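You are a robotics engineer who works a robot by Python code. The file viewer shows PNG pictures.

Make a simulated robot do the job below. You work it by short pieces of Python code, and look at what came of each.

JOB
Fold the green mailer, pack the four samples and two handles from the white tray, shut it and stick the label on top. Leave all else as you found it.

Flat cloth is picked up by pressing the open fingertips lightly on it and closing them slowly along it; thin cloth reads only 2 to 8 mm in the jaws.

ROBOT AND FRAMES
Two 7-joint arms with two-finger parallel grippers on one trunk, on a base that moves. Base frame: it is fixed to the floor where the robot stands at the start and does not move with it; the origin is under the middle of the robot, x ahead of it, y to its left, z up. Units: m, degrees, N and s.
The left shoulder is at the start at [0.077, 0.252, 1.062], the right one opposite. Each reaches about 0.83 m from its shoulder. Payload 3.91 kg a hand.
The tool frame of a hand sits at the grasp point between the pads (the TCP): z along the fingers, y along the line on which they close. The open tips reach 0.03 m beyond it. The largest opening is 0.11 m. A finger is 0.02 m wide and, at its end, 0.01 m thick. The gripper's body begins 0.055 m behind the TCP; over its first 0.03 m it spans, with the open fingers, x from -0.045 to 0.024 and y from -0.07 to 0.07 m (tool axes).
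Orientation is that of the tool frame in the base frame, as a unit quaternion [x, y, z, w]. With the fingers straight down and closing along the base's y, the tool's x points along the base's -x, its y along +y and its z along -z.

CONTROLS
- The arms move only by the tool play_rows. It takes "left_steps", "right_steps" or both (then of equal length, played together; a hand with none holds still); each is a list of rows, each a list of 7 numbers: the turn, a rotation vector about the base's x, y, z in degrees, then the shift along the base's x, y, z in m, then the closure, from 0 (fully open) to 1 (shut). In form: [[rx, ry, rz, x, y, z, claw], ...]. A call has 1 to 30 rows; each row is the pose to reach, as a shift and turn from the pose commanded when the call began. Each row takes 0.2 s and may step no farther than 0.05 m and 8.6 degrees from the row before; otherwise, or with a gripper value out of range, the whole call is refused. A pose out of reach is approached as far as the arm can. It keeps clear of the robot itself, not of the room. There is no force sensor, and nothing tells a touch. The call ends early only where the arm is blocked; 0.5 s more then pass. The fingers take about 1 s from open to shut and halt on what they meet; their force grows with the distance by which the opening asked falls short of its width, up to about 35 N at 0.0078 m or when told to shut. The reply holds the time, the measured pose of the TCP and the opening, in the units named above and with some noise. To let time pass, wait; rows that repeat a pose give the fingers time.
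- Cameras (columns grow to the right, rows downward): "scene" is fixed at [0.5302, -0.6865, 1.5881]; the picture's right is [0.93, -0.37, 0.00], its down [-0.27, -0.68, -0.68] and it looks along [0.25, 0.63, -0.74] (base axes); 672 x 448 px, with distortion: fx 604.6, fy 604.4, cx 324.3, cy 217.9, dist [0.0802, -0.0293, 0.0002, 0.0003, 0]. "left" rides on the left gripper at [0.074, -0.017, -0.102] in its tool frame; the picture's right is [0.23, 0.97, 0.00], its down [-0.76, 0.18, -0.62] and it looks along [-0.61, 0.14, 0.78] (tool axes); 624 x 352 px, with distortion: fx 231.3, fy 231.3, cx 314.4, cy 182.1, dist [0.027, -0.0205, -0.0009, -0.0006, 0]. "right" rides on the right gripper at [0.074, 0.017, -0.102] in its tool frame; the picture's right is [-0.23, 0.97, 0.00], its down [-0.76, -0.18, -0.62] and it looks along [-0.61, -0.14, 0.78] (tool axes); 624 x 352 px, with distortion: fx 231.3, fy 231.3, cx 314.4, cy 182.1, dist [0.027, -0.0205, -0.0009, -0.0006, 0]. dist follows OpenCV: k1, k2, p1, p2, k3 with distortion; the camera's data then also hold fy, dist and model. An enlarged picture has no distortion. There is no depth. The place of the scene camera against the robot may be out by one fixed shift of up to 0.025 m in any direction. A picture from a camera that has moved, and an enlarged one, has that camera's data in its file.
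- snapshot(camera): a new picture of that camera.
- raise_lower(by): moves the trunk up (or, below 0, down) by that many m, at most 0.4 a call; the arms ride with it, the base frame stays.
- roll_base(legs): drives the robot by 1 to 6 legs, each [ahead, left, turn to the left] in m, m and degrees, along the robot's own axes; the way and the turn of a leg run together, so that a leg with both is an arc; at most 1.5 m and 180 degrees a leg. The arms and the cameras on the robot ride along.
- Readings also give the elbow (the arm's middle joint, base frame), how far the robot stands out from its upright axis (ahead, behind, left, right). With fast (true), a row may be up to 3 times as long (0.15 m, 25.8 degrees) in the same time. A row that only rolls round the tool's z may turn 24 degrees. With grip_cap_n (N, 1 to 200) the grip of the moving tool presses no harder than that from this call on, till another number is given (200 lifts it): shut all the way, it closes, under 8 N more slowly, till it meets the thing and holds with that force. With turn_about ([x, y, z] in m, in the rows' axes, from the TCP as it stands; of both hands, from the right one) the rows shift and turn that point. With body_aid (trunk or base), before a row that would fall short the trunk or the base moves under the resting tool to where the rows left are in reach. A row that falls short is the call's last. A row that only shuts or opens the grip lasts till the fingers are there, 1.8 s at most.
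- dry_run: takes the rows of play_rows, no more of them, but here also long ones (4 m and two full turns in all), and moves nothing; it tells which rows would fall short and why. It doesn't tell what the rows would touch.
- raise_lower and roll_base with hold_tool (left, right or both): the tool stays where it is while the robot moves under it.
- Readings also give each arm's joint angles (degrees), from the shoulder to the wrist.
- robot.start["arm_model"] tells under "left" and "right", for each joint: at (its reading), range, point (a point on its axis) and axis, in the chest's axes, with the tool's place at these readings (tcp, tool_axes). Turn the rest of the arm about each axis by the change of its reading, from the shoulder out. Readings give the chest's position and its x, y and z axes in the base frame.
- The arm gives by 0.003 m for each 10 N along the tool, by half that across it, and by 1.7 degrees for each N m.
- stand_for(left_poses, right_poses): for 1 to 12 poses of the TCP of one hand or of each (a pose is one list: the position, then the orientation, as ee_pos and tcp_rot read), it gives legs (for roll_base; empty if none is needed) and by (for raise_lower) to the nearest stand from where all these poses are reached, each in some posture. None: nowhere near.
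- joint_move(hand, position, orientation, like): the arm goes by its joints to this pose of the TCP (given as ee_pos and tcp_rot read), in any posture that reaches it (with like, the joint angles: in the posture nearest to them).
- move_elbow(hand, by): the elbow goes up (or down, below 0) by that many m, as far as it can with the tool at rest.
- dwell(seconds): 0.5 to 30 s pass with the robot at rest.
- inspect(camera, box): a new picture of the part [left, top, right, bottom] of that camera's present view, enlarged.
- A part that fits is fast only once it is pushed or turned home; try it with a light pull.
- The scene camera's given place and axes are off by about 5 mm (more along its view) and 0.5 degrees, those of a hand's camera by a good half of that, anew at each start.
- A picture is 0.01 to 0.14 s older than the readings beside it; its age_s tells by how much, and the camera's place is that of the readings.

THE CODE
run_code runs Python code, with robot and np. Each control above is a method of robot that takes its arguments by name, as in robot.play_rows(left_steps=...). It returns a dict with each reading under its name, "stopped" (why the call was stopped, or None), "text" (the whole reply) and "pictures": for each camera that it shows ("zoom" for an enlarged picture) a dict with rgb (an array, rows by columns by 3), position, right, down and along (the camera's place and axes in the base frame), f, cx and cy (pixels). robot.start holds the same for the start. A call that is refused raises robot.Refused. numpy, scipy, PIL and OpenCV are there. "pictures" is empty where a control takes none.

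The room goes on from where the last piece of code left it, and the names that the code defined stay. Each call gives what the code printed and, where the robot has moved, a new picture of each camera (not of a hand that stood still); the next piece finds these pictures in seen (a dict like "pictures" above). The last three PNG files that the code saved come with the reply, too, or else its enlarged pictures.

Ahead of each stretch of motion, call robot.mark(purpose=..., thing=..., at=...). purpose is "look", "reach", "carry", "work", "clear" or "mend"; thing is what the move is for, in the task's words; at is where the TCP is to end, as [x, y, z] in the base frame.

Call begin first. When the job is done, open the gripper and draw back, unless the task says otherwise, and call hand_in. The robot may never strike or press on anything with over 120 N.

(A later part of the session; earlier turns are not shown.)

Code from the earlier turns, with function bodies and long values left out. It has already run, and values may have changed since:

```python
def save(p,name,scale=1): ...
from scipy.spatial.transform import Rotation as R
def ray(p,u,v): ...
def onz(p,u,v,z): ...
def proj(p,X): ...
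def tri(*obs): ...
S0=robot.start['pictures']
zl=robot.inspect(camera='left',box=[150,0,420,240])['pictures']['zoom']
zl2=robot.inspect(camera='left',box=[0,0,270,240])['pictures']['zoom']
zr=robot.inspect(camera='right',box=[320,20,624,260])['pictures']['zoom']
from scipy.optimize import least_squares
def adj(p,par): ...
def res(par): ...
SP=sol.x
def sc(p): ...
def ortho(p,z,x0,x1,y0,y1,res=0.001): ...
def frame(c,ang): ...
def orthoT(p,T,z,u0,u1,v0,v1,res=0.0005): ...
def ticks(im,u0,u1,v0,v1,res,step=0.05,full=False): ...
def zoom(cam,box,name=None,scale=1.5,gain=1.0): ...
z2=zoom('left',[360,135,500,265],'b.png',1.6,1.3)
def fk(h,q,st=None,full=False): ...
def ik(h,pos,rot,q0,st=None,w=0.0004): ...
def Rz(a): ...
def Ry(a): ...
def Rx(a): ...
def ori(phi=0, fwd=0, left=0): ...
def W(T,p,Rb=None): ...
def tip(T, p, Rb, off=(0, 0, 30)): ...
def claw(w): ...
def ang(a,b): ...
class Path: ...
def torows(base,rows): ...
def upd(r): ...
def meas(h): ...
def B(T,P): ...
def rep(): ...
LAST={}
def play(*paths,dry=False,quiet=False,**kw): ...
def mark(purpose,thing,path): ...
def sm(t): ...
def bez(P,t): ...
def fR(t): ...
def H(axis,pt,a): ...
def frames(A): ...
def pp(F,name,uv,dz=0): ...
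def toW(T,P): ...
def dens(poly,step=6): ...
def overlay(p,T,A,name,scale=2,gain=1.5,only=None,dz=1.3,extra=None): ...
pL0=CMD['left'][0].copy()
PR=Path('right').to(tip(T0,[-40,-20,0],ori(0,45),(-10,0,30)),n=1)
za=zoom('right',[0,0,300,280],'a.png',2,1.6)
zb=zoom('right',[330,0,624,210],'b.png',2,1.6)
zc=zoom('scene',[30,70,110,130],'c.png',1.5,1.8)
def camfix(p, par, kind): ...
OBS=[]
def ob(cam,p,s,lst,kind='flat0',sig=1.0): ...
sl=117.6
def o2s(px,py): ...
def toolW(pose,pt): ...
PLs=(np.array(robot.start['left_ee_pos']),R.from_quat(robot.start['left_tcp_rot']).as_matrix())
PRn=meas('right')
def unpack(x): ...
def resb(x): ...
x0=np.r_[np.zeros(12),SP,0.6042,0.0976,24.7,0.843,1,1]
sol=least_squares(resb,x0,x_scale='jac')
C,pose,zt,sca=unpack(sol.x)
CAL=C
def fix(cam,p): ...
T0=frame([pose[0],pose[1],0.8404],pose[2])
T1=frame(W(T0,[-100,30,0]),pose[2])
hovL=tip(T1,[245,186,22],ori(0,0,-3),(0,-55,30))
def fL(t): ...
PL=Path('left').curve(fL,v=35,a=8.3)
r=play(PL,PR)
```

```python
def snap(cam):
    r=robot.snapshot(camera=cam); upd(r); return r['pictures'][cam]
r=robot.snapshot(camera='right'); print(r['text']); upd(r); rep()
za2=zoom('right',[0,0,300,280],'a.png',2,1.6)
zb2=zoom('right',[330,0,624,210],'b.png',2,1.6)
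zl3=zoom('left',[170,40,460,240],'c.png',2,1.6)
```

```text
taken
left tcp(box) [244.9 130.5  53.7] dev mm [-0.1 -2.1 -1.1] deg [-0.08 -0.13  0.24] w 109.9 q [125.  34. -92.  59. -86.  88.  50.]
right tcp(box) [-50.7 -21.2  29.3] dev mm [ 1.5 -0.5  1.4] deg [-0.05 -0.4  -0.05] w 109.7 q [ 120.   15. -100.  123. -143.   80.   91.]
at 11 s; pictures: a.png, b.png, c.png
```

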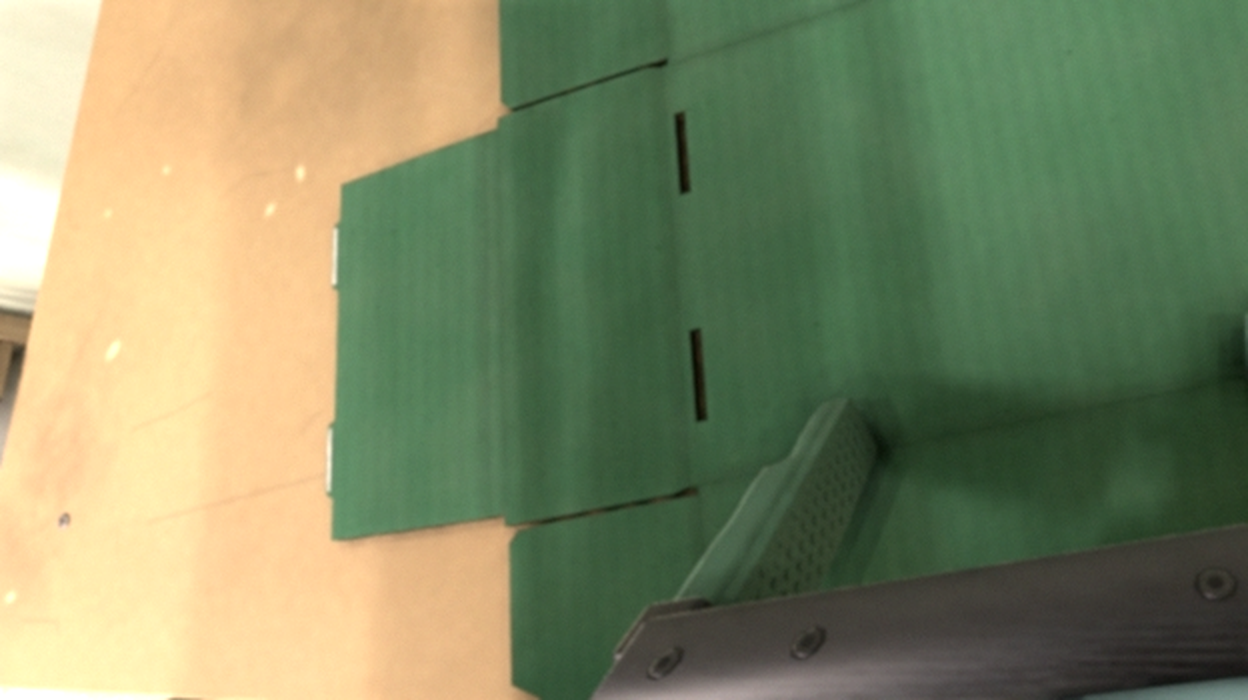

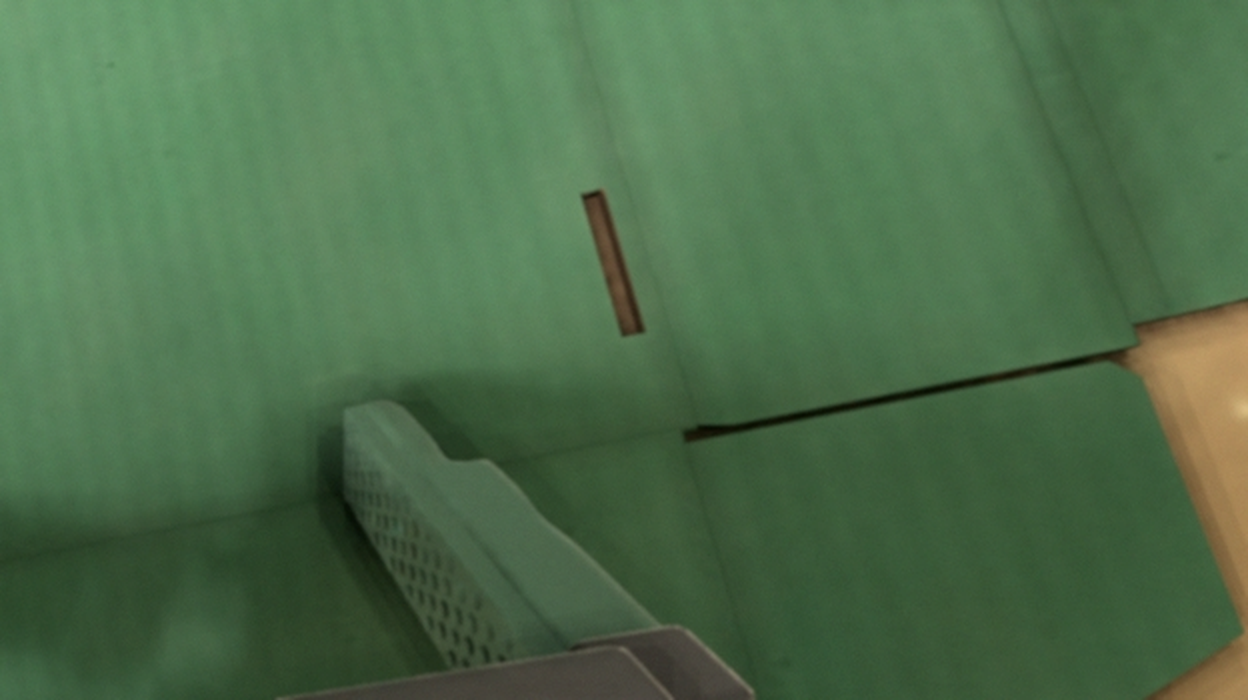

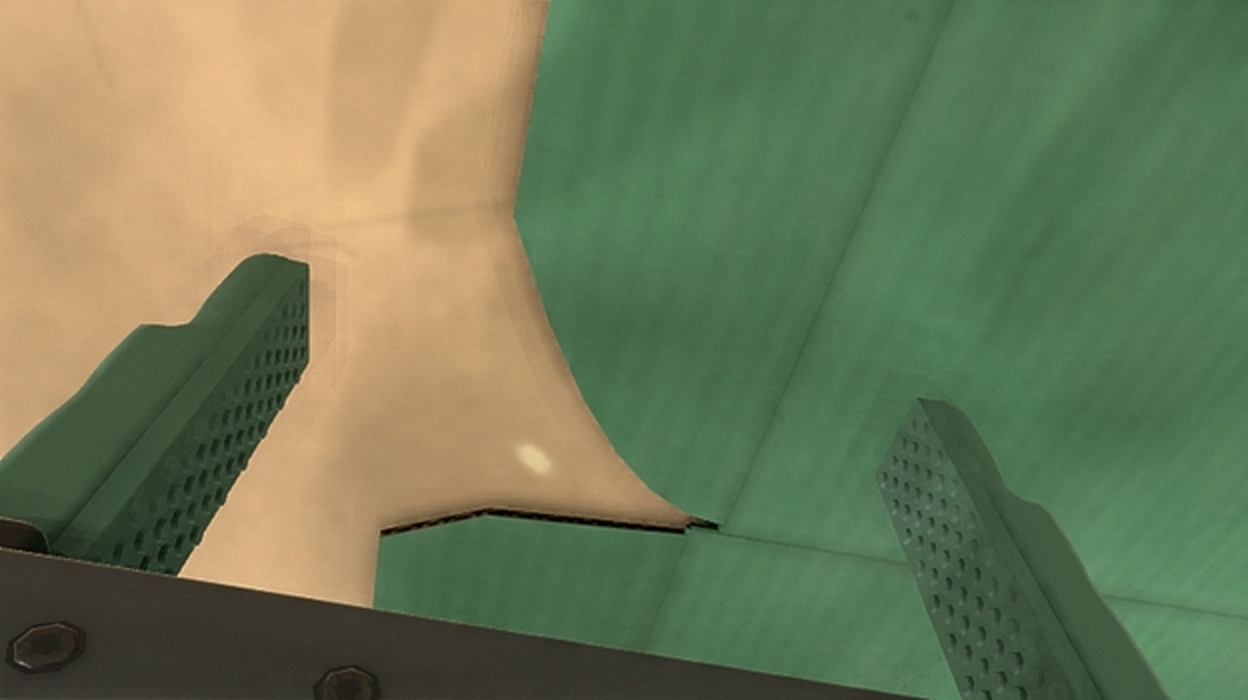

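```python
zs2=zoom('scene',[140,80,370,335],'a.png',2,1.6)
ob('right',za2,2,[((-73.5,275.3),(332,540)),((73.5,275.3),(342,184)),((-58,sl),(702,420)),((-25.5,sl),(696,329)),((25.5,sl),(685,193)),((58,sl),(680,112)),((80.5,120.5),(667,62)),((-80.5,120.5),(697,491)),((-133.5,195.5),(513,683))],'flat1')
ob('right',zb2,2,[((-25.5,-sl),(593,192)),((-58,-sl),(634,335)),((-80.5,-197.5),(1138,345)),((-80.5,-120.5),(684,436)),((-133.5,-195.5),(1241,630))],'flat1')
ob('left',zl3,2,[((220,176.5),(513,216)),((133.5,195.5),(379,536)),((146.5,170),(484,516)),((150,120.5),(685,534))],'flat1')
PLn=meas('left')
ob('left',zl3,2,[(toolW(PLn,(10,-55,30)),(309,263)),(toolW(PLn,(-10,-55,30)),(309,363)),(toolW(PLn,(10,55,30)),(919,397)),(toolW(PLn,(-10,55,30)),(875,478))],'world',1.5)
def resb(x,zp=None):
    C,pose,z,s=unpack(x); Ts={'flat0':frame([pose[0],pose[1],z],pose[2]),'flat1':frame([x[24],x[25],z],x[26])}; out=[]
    for cam,p,kind,pt,px,sig in OBS:
        X=pt if kind=='world' else W(Ts[kind],[pt[0]*s[0],pt[1]*s[1],0])
        out+=list((proj(camfix(p,C[cam],cam),X)[0]-px)/sig)
    return np.r_[out,x[0:3]/.003,x[3:6]/.005,x[6:9]/.003,x[9:12]/.005,x[12:15]/.013,x[15:18]/.009,(z-0.8425)/0.003,(s[0]-s[1])/0.01]
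sol=least_squares(resb,np.r_[sol.x[:24],0.54,0.08,25],x_scale='jac'); C,pose,zt,sca=unpack(sol.x)
print({k:(v[:3]*1000,np.degrees(v[3:])) for k,v in C.items()},pose,zt,sca,sol.x[24:]); print(np.round(sol.fun[-70:],1))
print('sd z',np.sqrt(np.linalg.inv(sol.jac.T@sol.jac)[21,21]))
```

```text
{'left': (array([ 2.3356, -1.3893, -0.5638]), array([ 0.0319, -0.3124, -0.4215])), 'right': (array([-1.1831,  2.0462, -1.6737]), array([ 0.6054, -0.0665, -0.0275])), 'scene': (array([-8.9602,  7.491 ,  0.5297]), array([ 0.1928, -0.0895, -0.7054]))} [ 0.6017  0.0979 24.8756] 0.8433042305963762 [0.9988 0.9952] [ 0.5462  0.0819 24.655 ]
[ 0.   0.1 -0.8 -0.4 -1.5 -0.7 -0.2  1.2  0.3  0.4  0.4  0.6  0.1  0.3  0.9  0.8  0.5  0.9  1.7  0.2  1.3 -0.9 -0.   0.4  0.5  0.5  0.8 -0.2 -0.2  0.4 -1.1
 -0.6 -2.  -0.3 -1.1 -1.6 -1.   1.4  2.2 -0.3  1.6  1.   2.  -0.8  1.8  0.1  0.8 -0.5  0.3  0.3  0.8 -0.5 -0.2  0.1 -1.1 -1.5 -0.4  0.7 -0.6  2.1 -0.2 -0.1
 -0.7  0.6  0.   0.4 -0.2 -1.4  0.3  0.4]
sd z 0.000380233861331554
at 11 s; pictures: a.png
```

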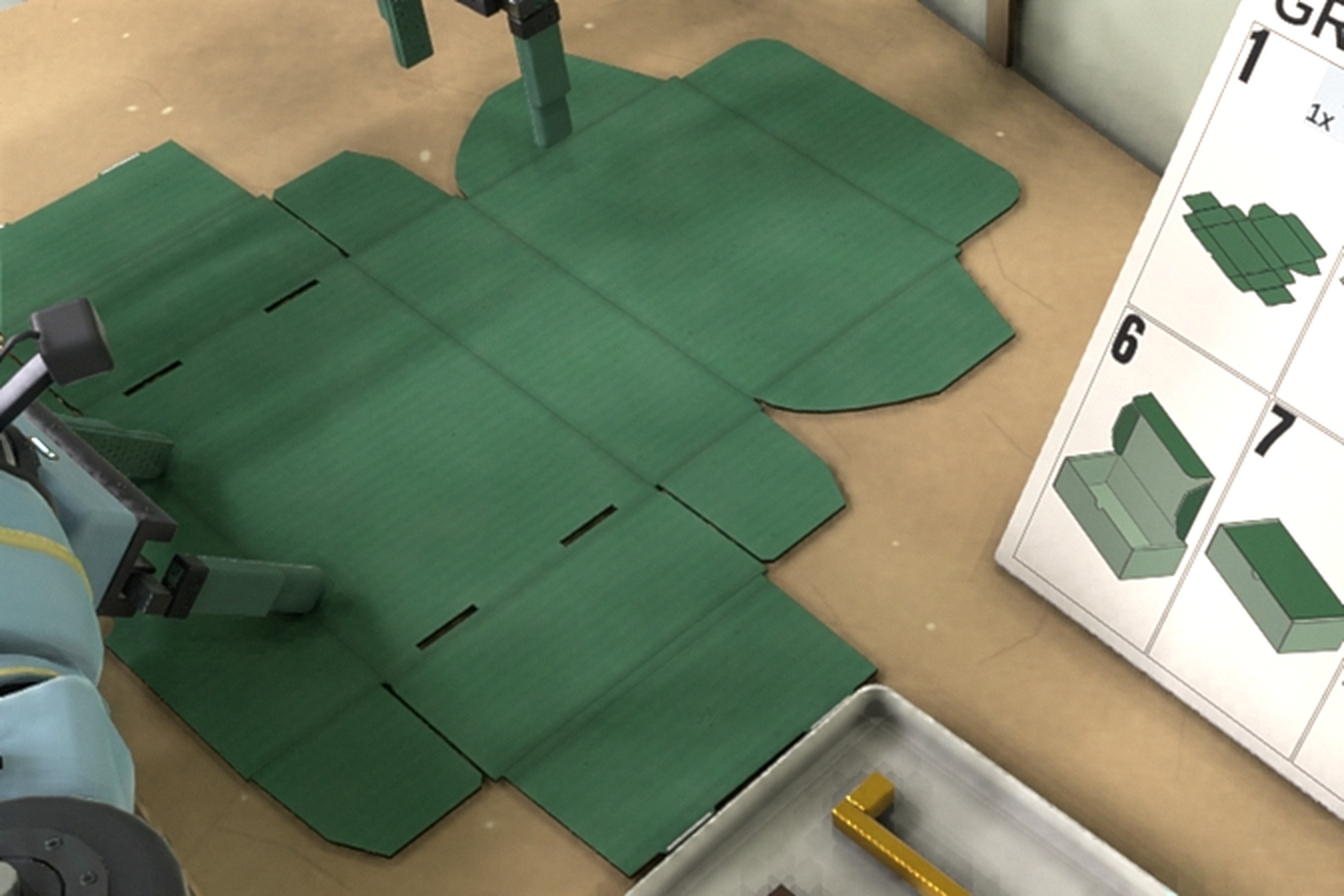

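```python
CAL=C; BUN=sol.x.copy()
T2=frame([sol.x[24],sol.x[25],0.8405],sol.x[26]); 
Rh=ori(0,45); off=(-10,0,30)
print(B(T2,toolW(meas('right'),off)))
PR=Path('right')
PR.to(tip(T2,[-72,-5,9],Rh,off),n=1).to(tip(T2,[-40,-20,9],Rh,off),n=2).to(tip(T2,[-35,-20,-3.5],Rh,off),n=3)
mark('mend','green mailer',PR); TB=T2
play(PR)
print(B(T2,toolW(meas('right'),off)))
PR=Path('right').curve(lambda t:tip(T2,[-35-42*sm(t),-20+22*sm(t),-3.5],Rh,off),v=7)
mark('work','green mailer',PR)
play(PR)
print(B(T2,toolW(meas('right'),off)))
T3=frame(W(T2,[-42,22,0]),24.65)
overlay(fix('right',snap('right')),T3,{},'a.png'); overlay(fix('left',snap('left')),T3,{},'b.png')
```

```text
[-78.988   -0.5796   1.0155]
left tcp(box) [199.8 153.4  53.8] dev mm [-1.7 -1.3 -0.9] deg [-0.13 -0.36  0.13] w 109.9 q [125.  34. -92.  59. -86.  89.  50.]
right tcp(box) [-51.  -18.9  30.3] dev mm [-1.9  1.1  5.5] deg [ 0.02 -0.41  0.14] w 109.5 q [ 121.   16.  -99.  115. -141.   73.   84.]
[-36.6671 -18.8353   2.1188]
left tcp(box) [200.4 153.5  53.4] dev mm [-1.1 -1.2 -1.3] deg [-0.13 -0.36  0.13] w 109.9 q [125.  34. -92.  59. -86.  89.  50.]
right tcp(box) [-89.8   2.6  30.4] dev mm [1.3 0.6 5.6] deg [ 0.07 -0.69  0.19] w 109.7 q [ 120.   15.  -99.  122. -143.   80.   90.]
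[-75.3274   2.6379   2.2874]
at 14 s; pictures: scene, right, a.png, b.png
```

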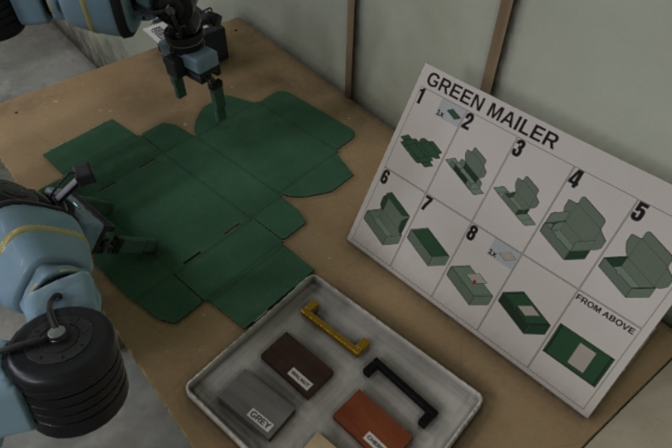

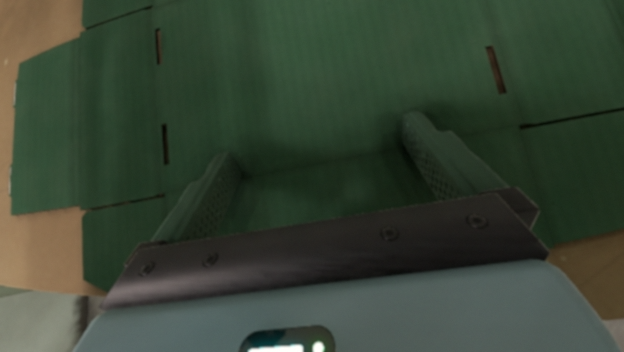

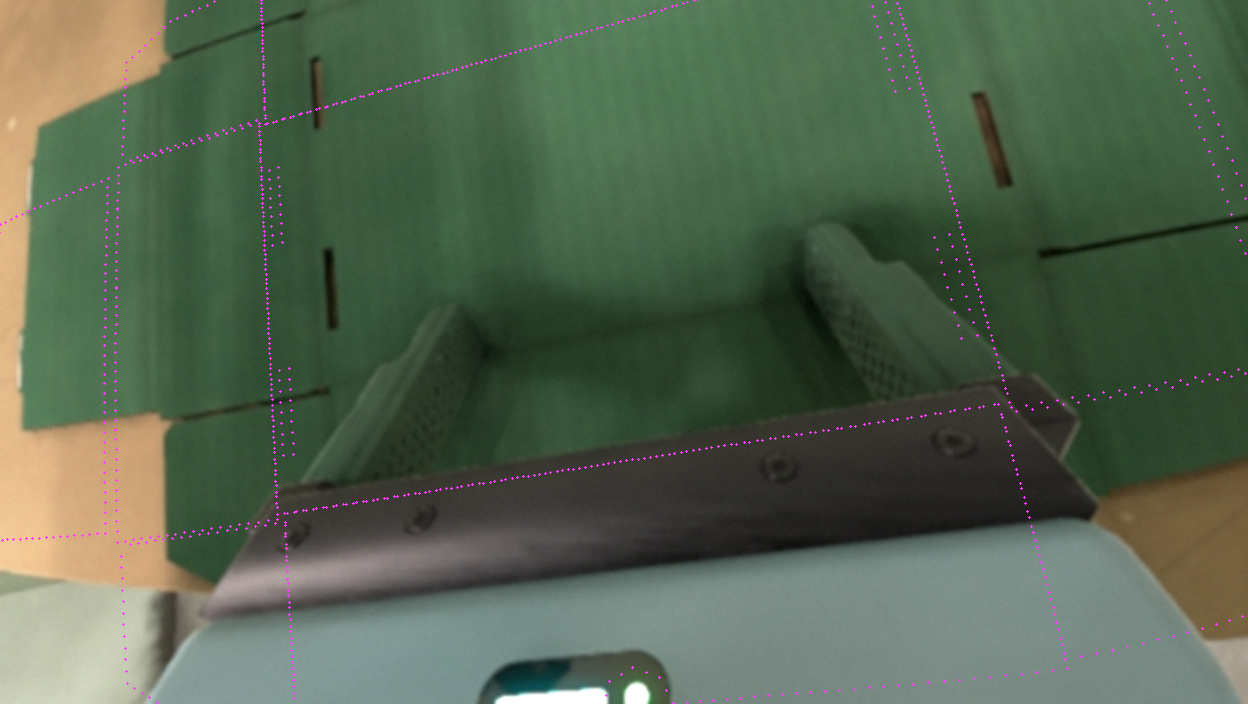

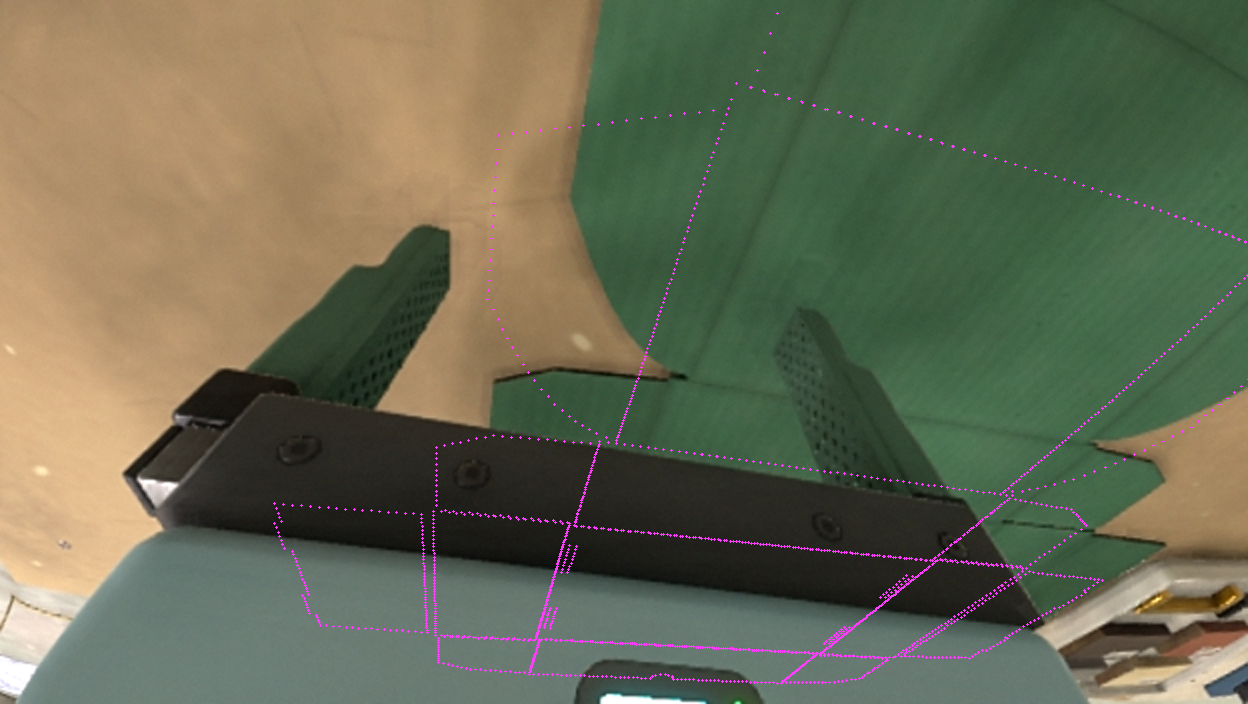

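```python
PR=Path('right').to(tip(T2,[-82,4,-1.5],Rh,off),n=1).curve(lambda t:tip(T2,[-82-44*sm(t),4+32*sm(t),-1.5],Rh,off),v=8)
mark('work','green mailer',PR)
play(PR)
print(B(T2,toolW(meas('right'),off)))
T3=frame(W(T2,[-45,24,0]),24.65)
overlay(fix('right',snap('right')),T3,{},'a.png'); overlay(fix('left',snap('left')),T3,{},'b.png')
```

```text
left tcp(box) [202.2 154.   53.5] dev mm [ 0.6 -0.8 -1.2] deg [-0.13 -0.36  0.13] w 109.9 q [125.  34. -92.  59. -86.  88.  50.]
right tcp(box) [-137.2   37.5   30. ] dev mm [3.  1.5 3.2] deg [ 0.14 -0.33  0.19] w 109.7 q [ 119.   10.  -99.  129. -144.   90.   98.]
[-122.844    37.6112    1.7988]
at 16 s; pictures: scene, right, a.png, b.png
```

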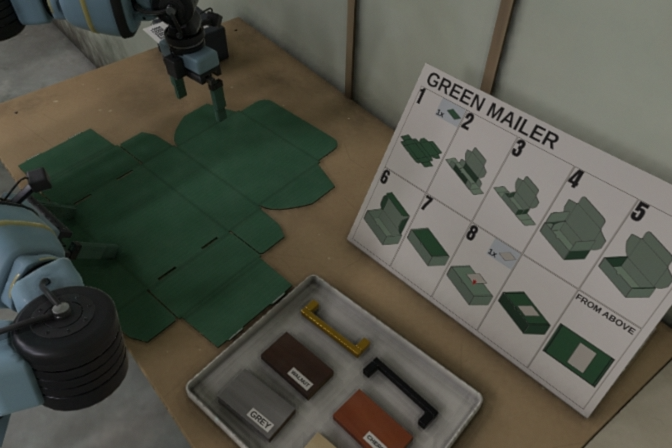

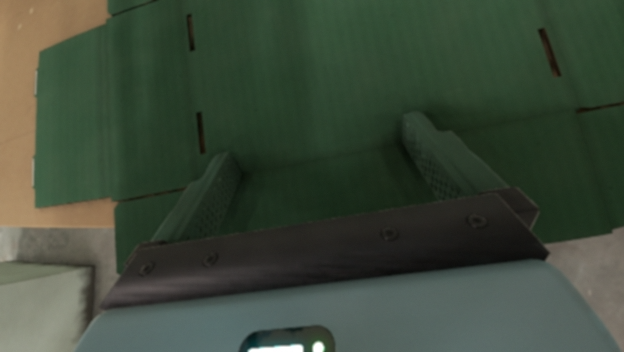

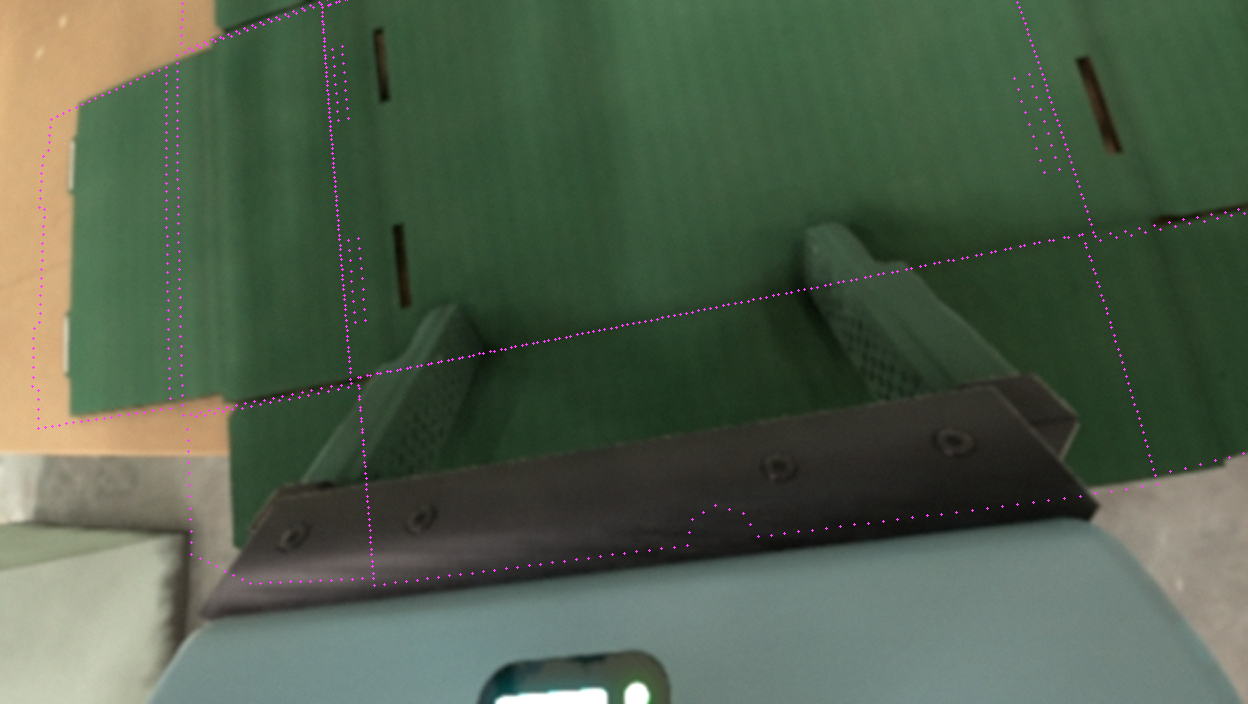

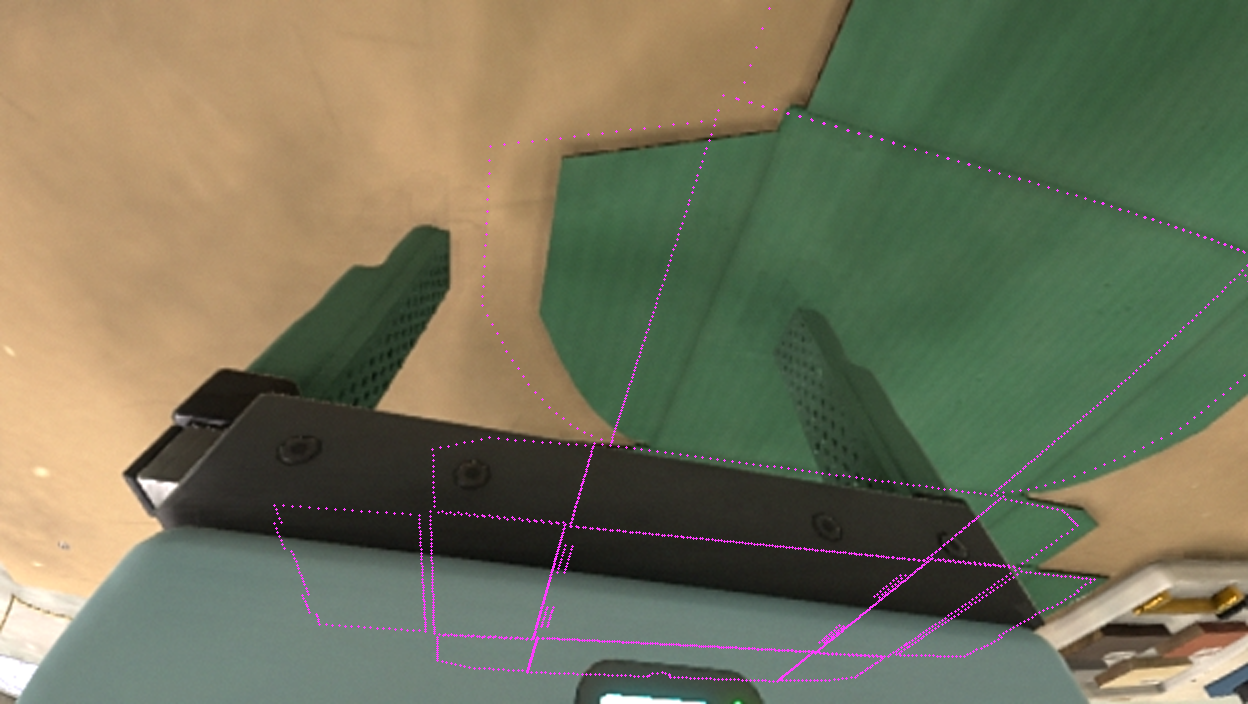

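```python
SV=0.9955
def toW(T,P): return (np.array(P,float)*[1,SV,1])/1000@T[:3,:3].T+T[:3,3]
def fitbox(obs,T,A,free=(),pose=True,dz=1.3,verbose=True):
    # obs: (corrected picture, scale, [(panel,(u,v),(px,py))])
    yaw=np.degrees(np.arctan2(T[1,0],T[0,0]))
    def un(x):
        Tn=frame([T[0,3]+x[0]/1000,T[1,3]+x[1]/1000,T[2,3]],yaw+x[2]) if pose else T
        return Tn,{**A,**{k:x[3+i] for i,k in enumerate(free)}}
    def f(x):
        Tn,An=un(x); F=frames(An); out=[]
        for p,s,lst in obs:
            for it in lst:
                k,uv,px=it[:3]; out+=list(proj(p,toW(Tn,pp(F,k,uv,it[3] if len(it)>3 else dz)))[0]-((np.array(px)+.5)/s-.5))
        return np.r_[out,x[:3]*0.01,[(x[3+i]-A.get(k,0))*0.01 for i,k in enumerate(free)]]
    s=least_squares(f,np.r_[0,0,0,[A.get(k,0) for k in free]]); Tn,An=un(s.x)
    if verbose: print('shift',B(T,Tn[:3,3]).round(1),'yaw',round(yaw+s.x[2],2),{k:round(An[k],1) for k in free},'res',np.round(s.fun[:len(s.fun)-3-len(free)],1))
    return Tn,An
pr=fix('right',seen['right']); pl=fix('left',snap('left'))
T3,_=fitbox([(pr,2,[('base',(58,sl),(379,29)),('base',(25.5,sl),(385,101)),('base',(-25.5,sl),(398,225)),('base',(-58,sl),(406,306)),('base',(-25.5,-sl),(1082,58)),('base',(-58,-sl),(1117,153)),('base',(73.5,275.3),(78,103)),('base',(-73.5,275.3),(70,415))]),
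 (pl,2,[('base',(277,176.5),(562,158)),('base',(220,176.5),(540,313))])],T3,{})
TB=T3; print(T3[:3,3], B(T3,onz(pl,562/2,158/2,0.8433)),B(T3,onz(pl,540/2,313/2,0.8433)))
PR=Path('right')
PR.to(tip(T3,[-74,28,9],Rh,off),n=1).to(tip(T3,[-38,0,9],Rh,off),n=2).to(tip(T3,[-33,0,-3.5],Rh,off),n=3)
Rl=ori(0,0,-3); oL=(0,-55,30)
PL=Path('left').to(tip(T3,[248,183,8],Rl,oL),n=2).to(tip(T3,[248,182,-2],Rl,oL),n=4).to(tip(T3,[248,173,-1.5],Rl,oL),n=4)
mark('reach','green mailer',PL)
play(PL,PR)
print('L pad',B(T3,toolW(meas('left'),oL)),'R',B(T3,toolW(meas('right'),off)))
z=zoom('left',[150,40,330,200],'a.png',2,1.6); z=zoom('scene',[130,70,250,160],'b.png',2,1.8)
```

```text
shift [  1.3 -19.1   0. ] yaw 24.45 {} res [ 0.7  0.4  1.1  0.6  0.5 -0.5  0.5  0.2  0.2  0.7 -0.8  0.8  1.7 -0.5  0.7  0.1 -0.8 -0.9 -1.  -1.1]
[0.5044 0.0681 0.8405] [276.4598 174.9533   2.8   ] [218.9318 174.5851   2.8   ]
left tcp(box) [248.5 120.6  32.3] dev mm [0.5 1.  1. ] deg [ 0.53 -0.04  0.26] w 109.9 q [123.  28. -92.  52. -87.  87.  48.]
right tcp(box) [-47.7   0.9  30.2] dev mm [-0.5  0.9  5.4] deg [-0.04 -0.4   0.2 ] w 109.6 q [ 120.   14.  -99.  122. -143.   81.   90.]
L pad [248.2615 174.2734  -0.0448] R [-33.313    0.8793   2.0155]
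at 18 s; pictures: scene, right, left, a.png, b.png
```

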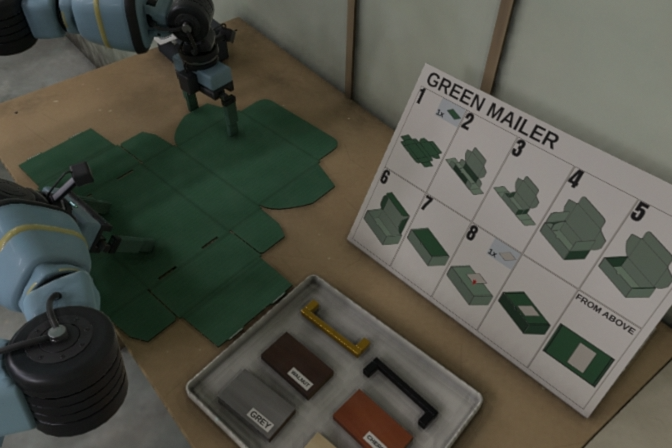

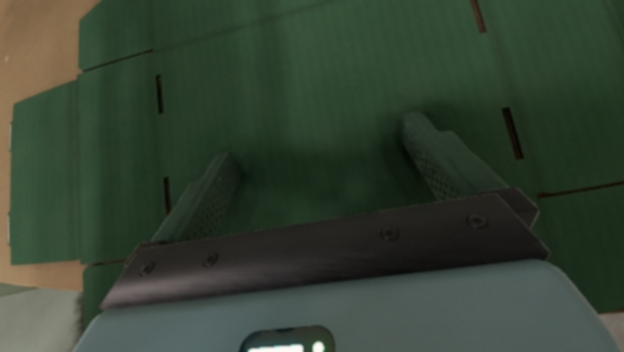

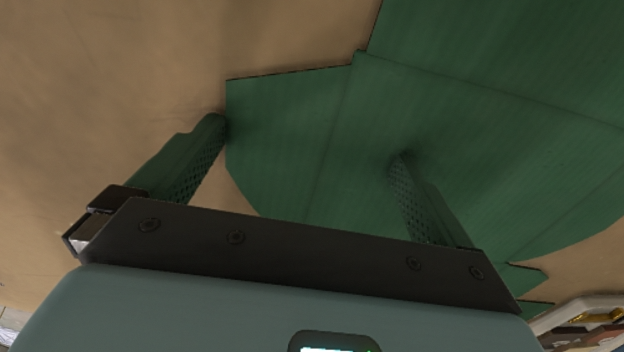

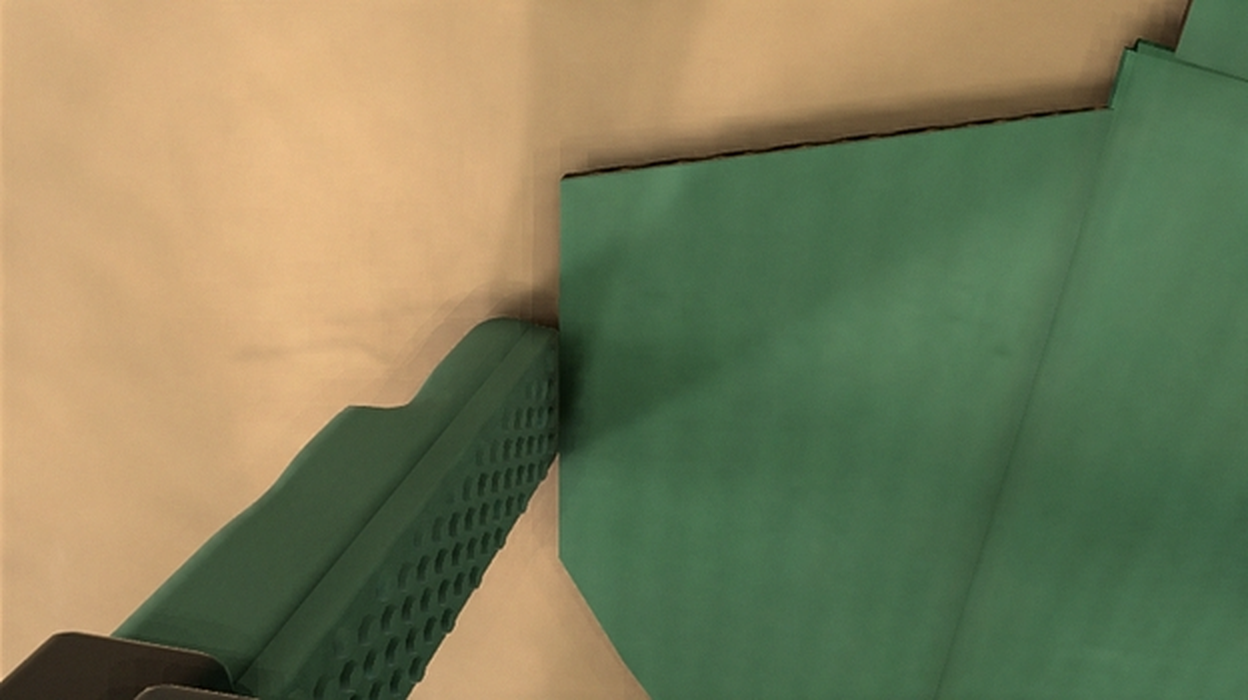

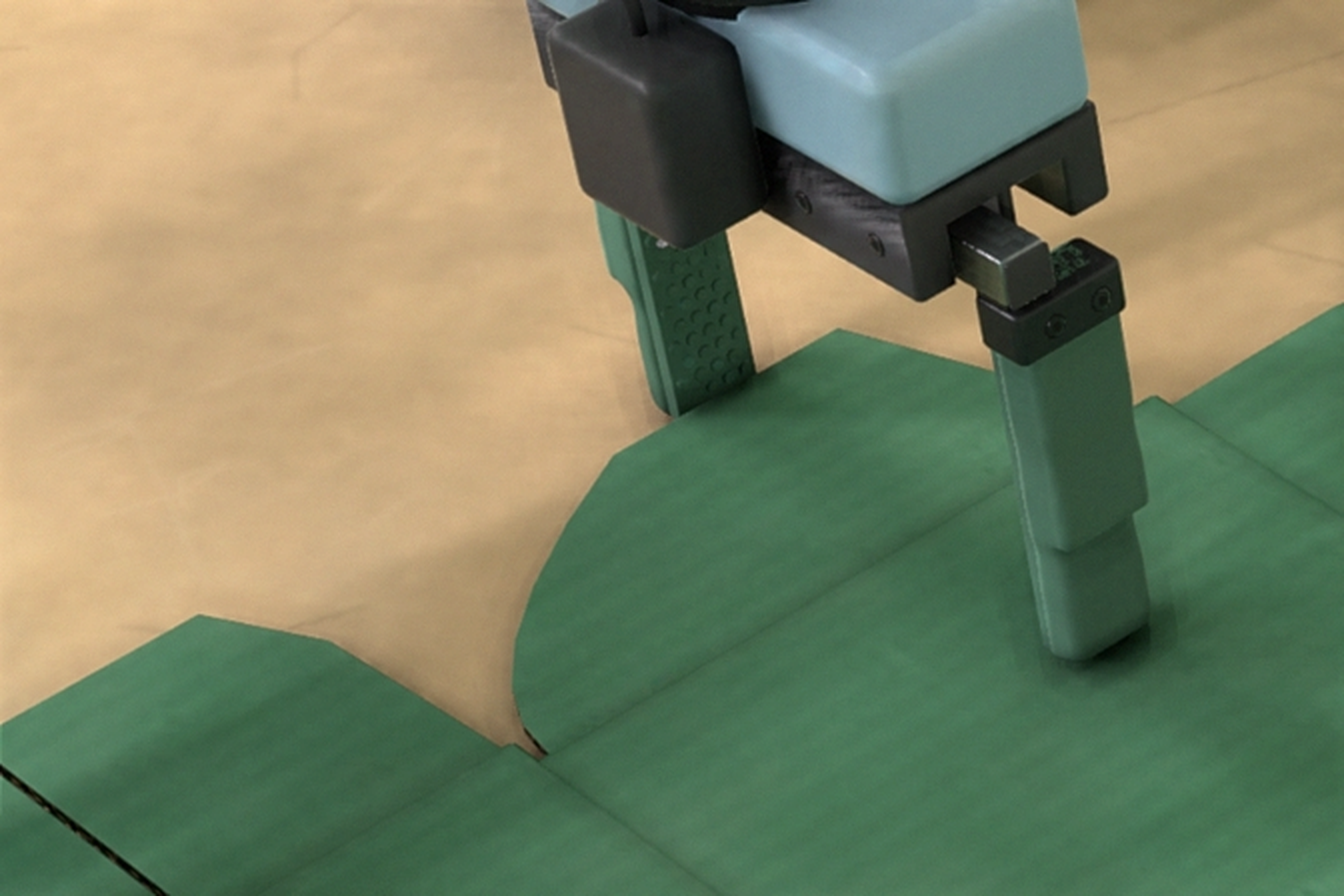

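```python
PL=Path('left').to(tip(T3,[248,171.3,-0.5],Rl,oL),n=1)
PL.curve(lambda t:tip(T3,[248-1.2*t*t,171.3-3.5*t,-0.5+22*t],ori(0,0,-3-7*t),oL),n=6)
mark('work','green mailer',PL)
play(PL)
print('L pad',B(T3,toolW(meas('left'),oL)),'R',B(T3,toolW(meas('right'),off)))
z=zoom('left',[150,40,330,200],'a.png',2,1.6); z=zoom('scene',[130,60,290,200],'b.png',2,1.8)
```

```text
left tcp(box) [246.9 116.5  59.6] dev mm [ 0.1 -2.4 -1. ] deg [ 0.01 -0.08 -0.11] w 109.9 q [124.  32. -88.  56. -84.  85.  48.]
right tcp(box) [-47.6  -0.9  31.5] dev mm [-0.4 -0.9  6.7] deg [ 0.01 -0.48 -0.29] w 109.7 q [ 120.   14.  -99.  122. -143.   81.   90.]
L pad [247.0768 165.4504  20.5126] R [-33.2102  -1.0028   3.3344]
at 21 s; pictures: scene, left, a.png, b.png
```

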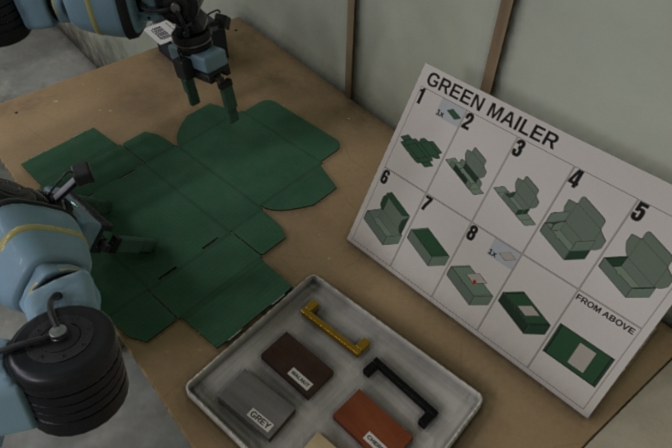

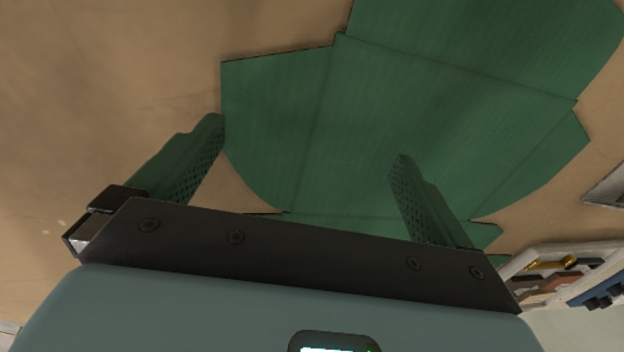

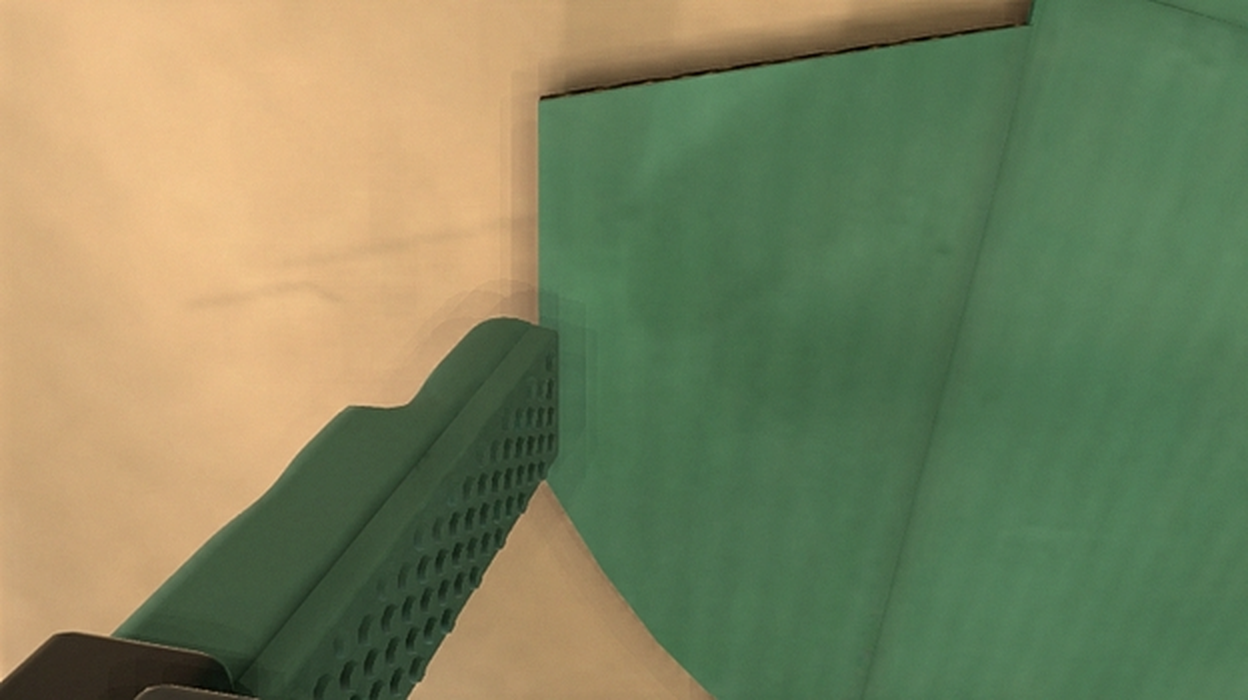

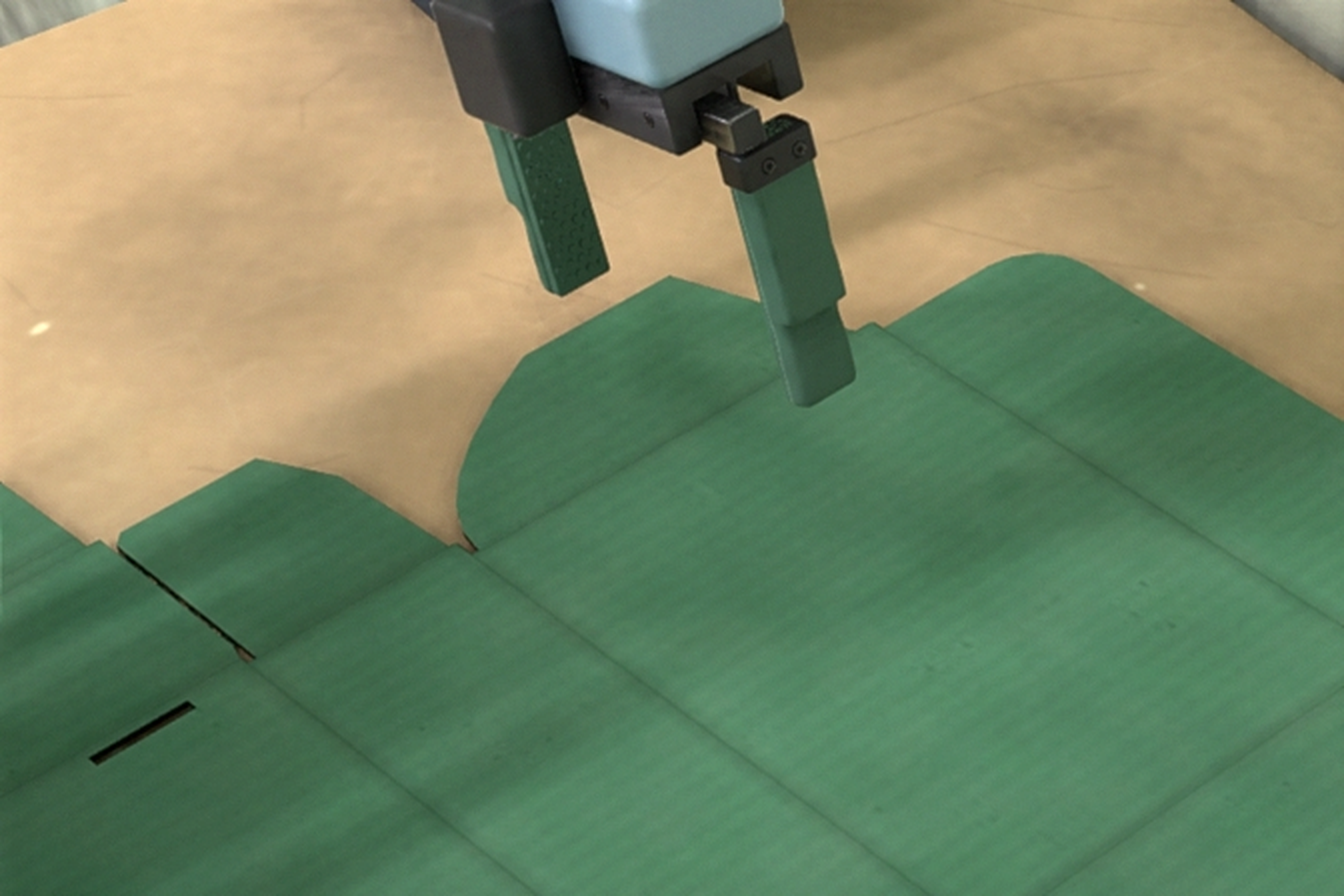

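```python
print(LAST['r']['text'])
zl4=zoom('left',[180,10,600,246],'a.png',2,1.6)
pr=fix('right',snap('right')); overlay(pr,T3,{},'b.png')
for i in range(3):
    p=snap('left'); print(p['position'],p['along'],p['age_s'])
```

```text
t: 20.6
left_ee_pos: [0.681, 0.2764, 0.9001]
left_tcp_rot: [0.974, 0.21, 0.019, 0.085]
left_grip_width: 0.1099
left_joint angles: [123.7, 32.1, -88.3, 55.8, -83.8, 85.2, 48.0]
left_elbow: [0.3745, 0.4045, 1.0709]
right_ee_pos: [0.4615, 0.0476, 0.872]
right_tcp_rot: [0.902, 0.193, 0.378, -0.081]
right_grip_width: 0.1097
right_joint angles: [119.6, 14.4, -98.7, 122.0, -143.0, 81.0, 90.4]
right_elbow: [0.4069, -0.3085, 1.0418]
left joints allow a turn about the tool's z of: [220.0, -120.0]
trunk travel left (down, up): [-0.325, 0.189]
robot x, y, heading: [0.0003, -0.0007, 0.1]
stands out: [0.758, 0.312, 0.467, 0.373]
chest position: [0.0586, 0.0001, 1.0735]
chest axes: [[0.8464, 0.0001, -0.5325], [0.0, 1.0, 0.0002], [0.5325, -0.0002, 0.8464]]
[0.7323 0.3391 0.9983] [-0.4371 -0.5012 -0.7469] 0.038
[0.7323 0.3391 0.9983] [-0.4371 -0.5012 -0.7469] 0.038
[0.7323 0.3391 0.9983] [-0.4371 -0.5012 -0.7469] 0.038
at 21 s; pictures: a.png, b.png
```

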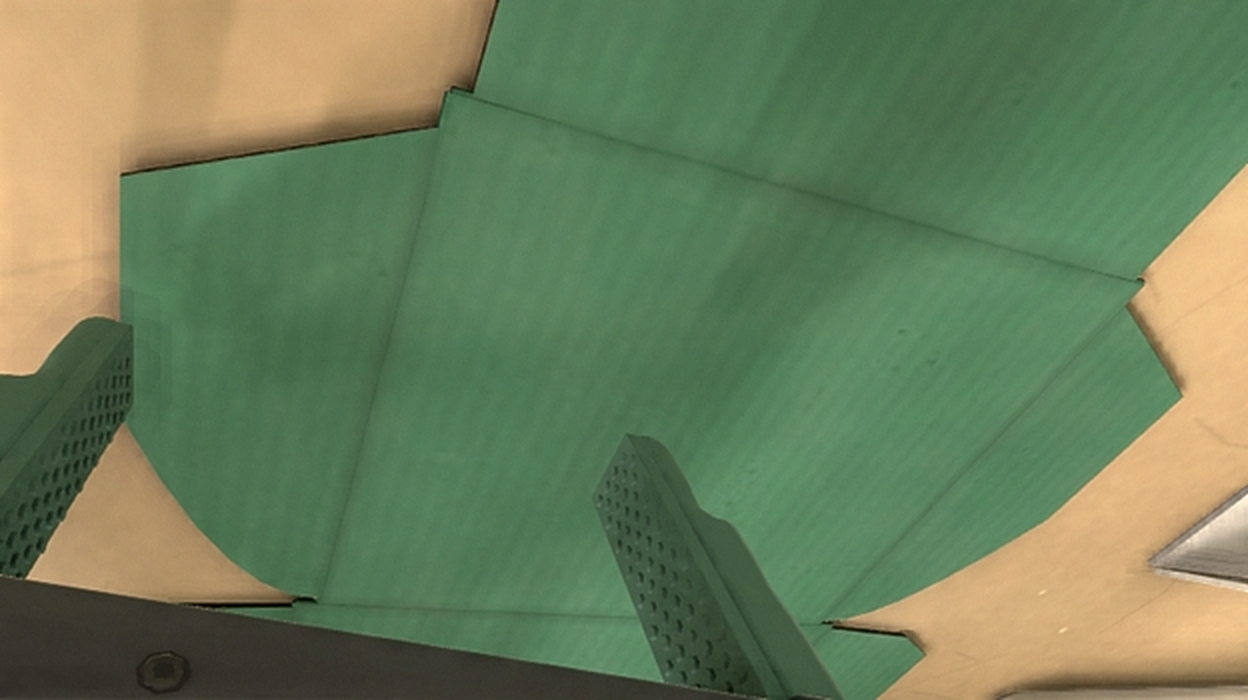

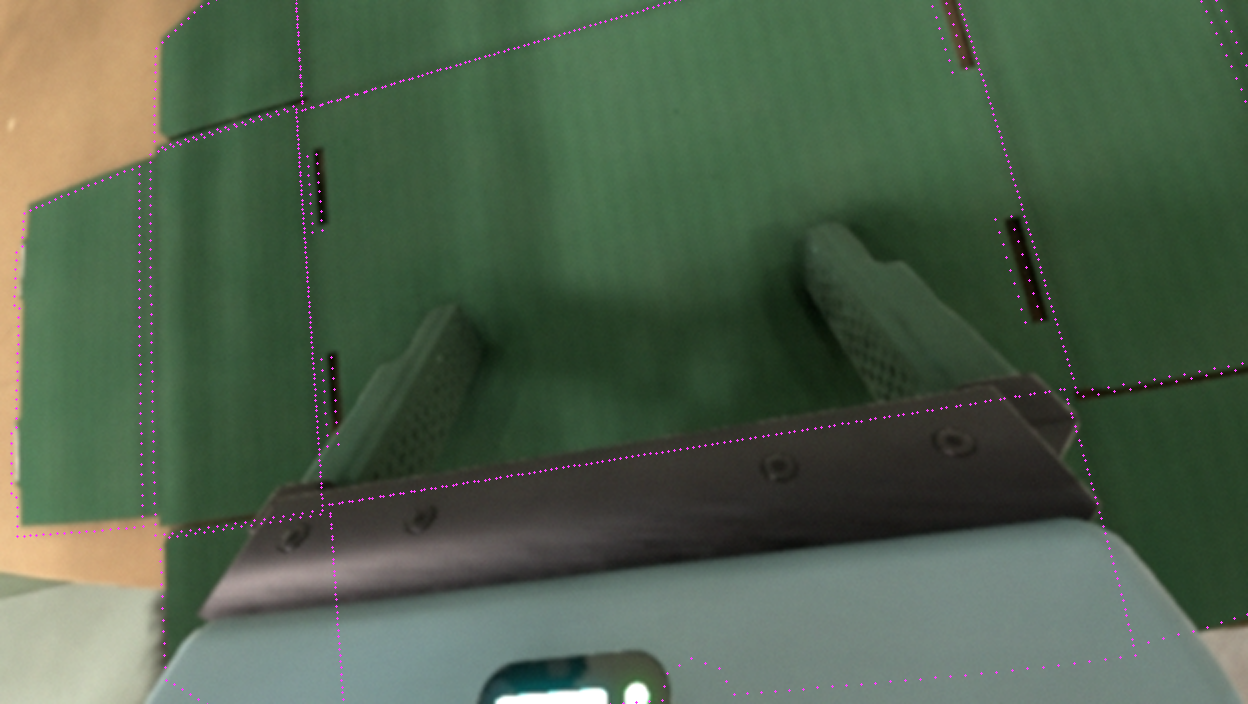

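```python
p=fix('left',zl4)
Tn,An=fitbox([(p,2,[('wingL',(277,176.5),(121,176)),('wingL',(299.5,112.5),(439,127)),('wingR',(277,-176.5),(1181,396)),('wingR',(220,-176.5),(1047,520)),('wingR',(299.5,-112.5),(1126,306)),('lid',(154,112.5),(318,602)),('ebR',(133.5,-195.5),(923,656))]),
 (pr,2,[('base',(58,sl),(318,149)),('base',(25.5,sl),(323,225)),('base',(-25.5,sl),(333,352)),('base',(25.5,-sl),(968,68)),('base',(-25.5,-sl),(1012,217)),('base',(-58,-sl),(1040,321))])],T3,{},free=('wingL',))
print(B(T3,onz(p,121/2,176/2,0.8433)),B(T3,toW(Tn,[248,176.5,2.8])))
```

```text
shift [ 0.4 -1.9  0. ] yaw 23.96 {'wingL': np.float64(-3.1)} res [-0.2 -0.2  0.1  2.4  3.2  0.5  1.9 -0.1  0.9  0.2  0.8 -0.3  2.9  0.1 -0.7  0.7 -0.6  0.7 -1.4  0.8 -0.9  0.8 -1.4  0.7 -0.7  0.1]
[279.7319 170.8318   2.8   ] [249.9295 171.7361   2.8   ]
at 21 s; pictures: none, as the robot has not moved
```

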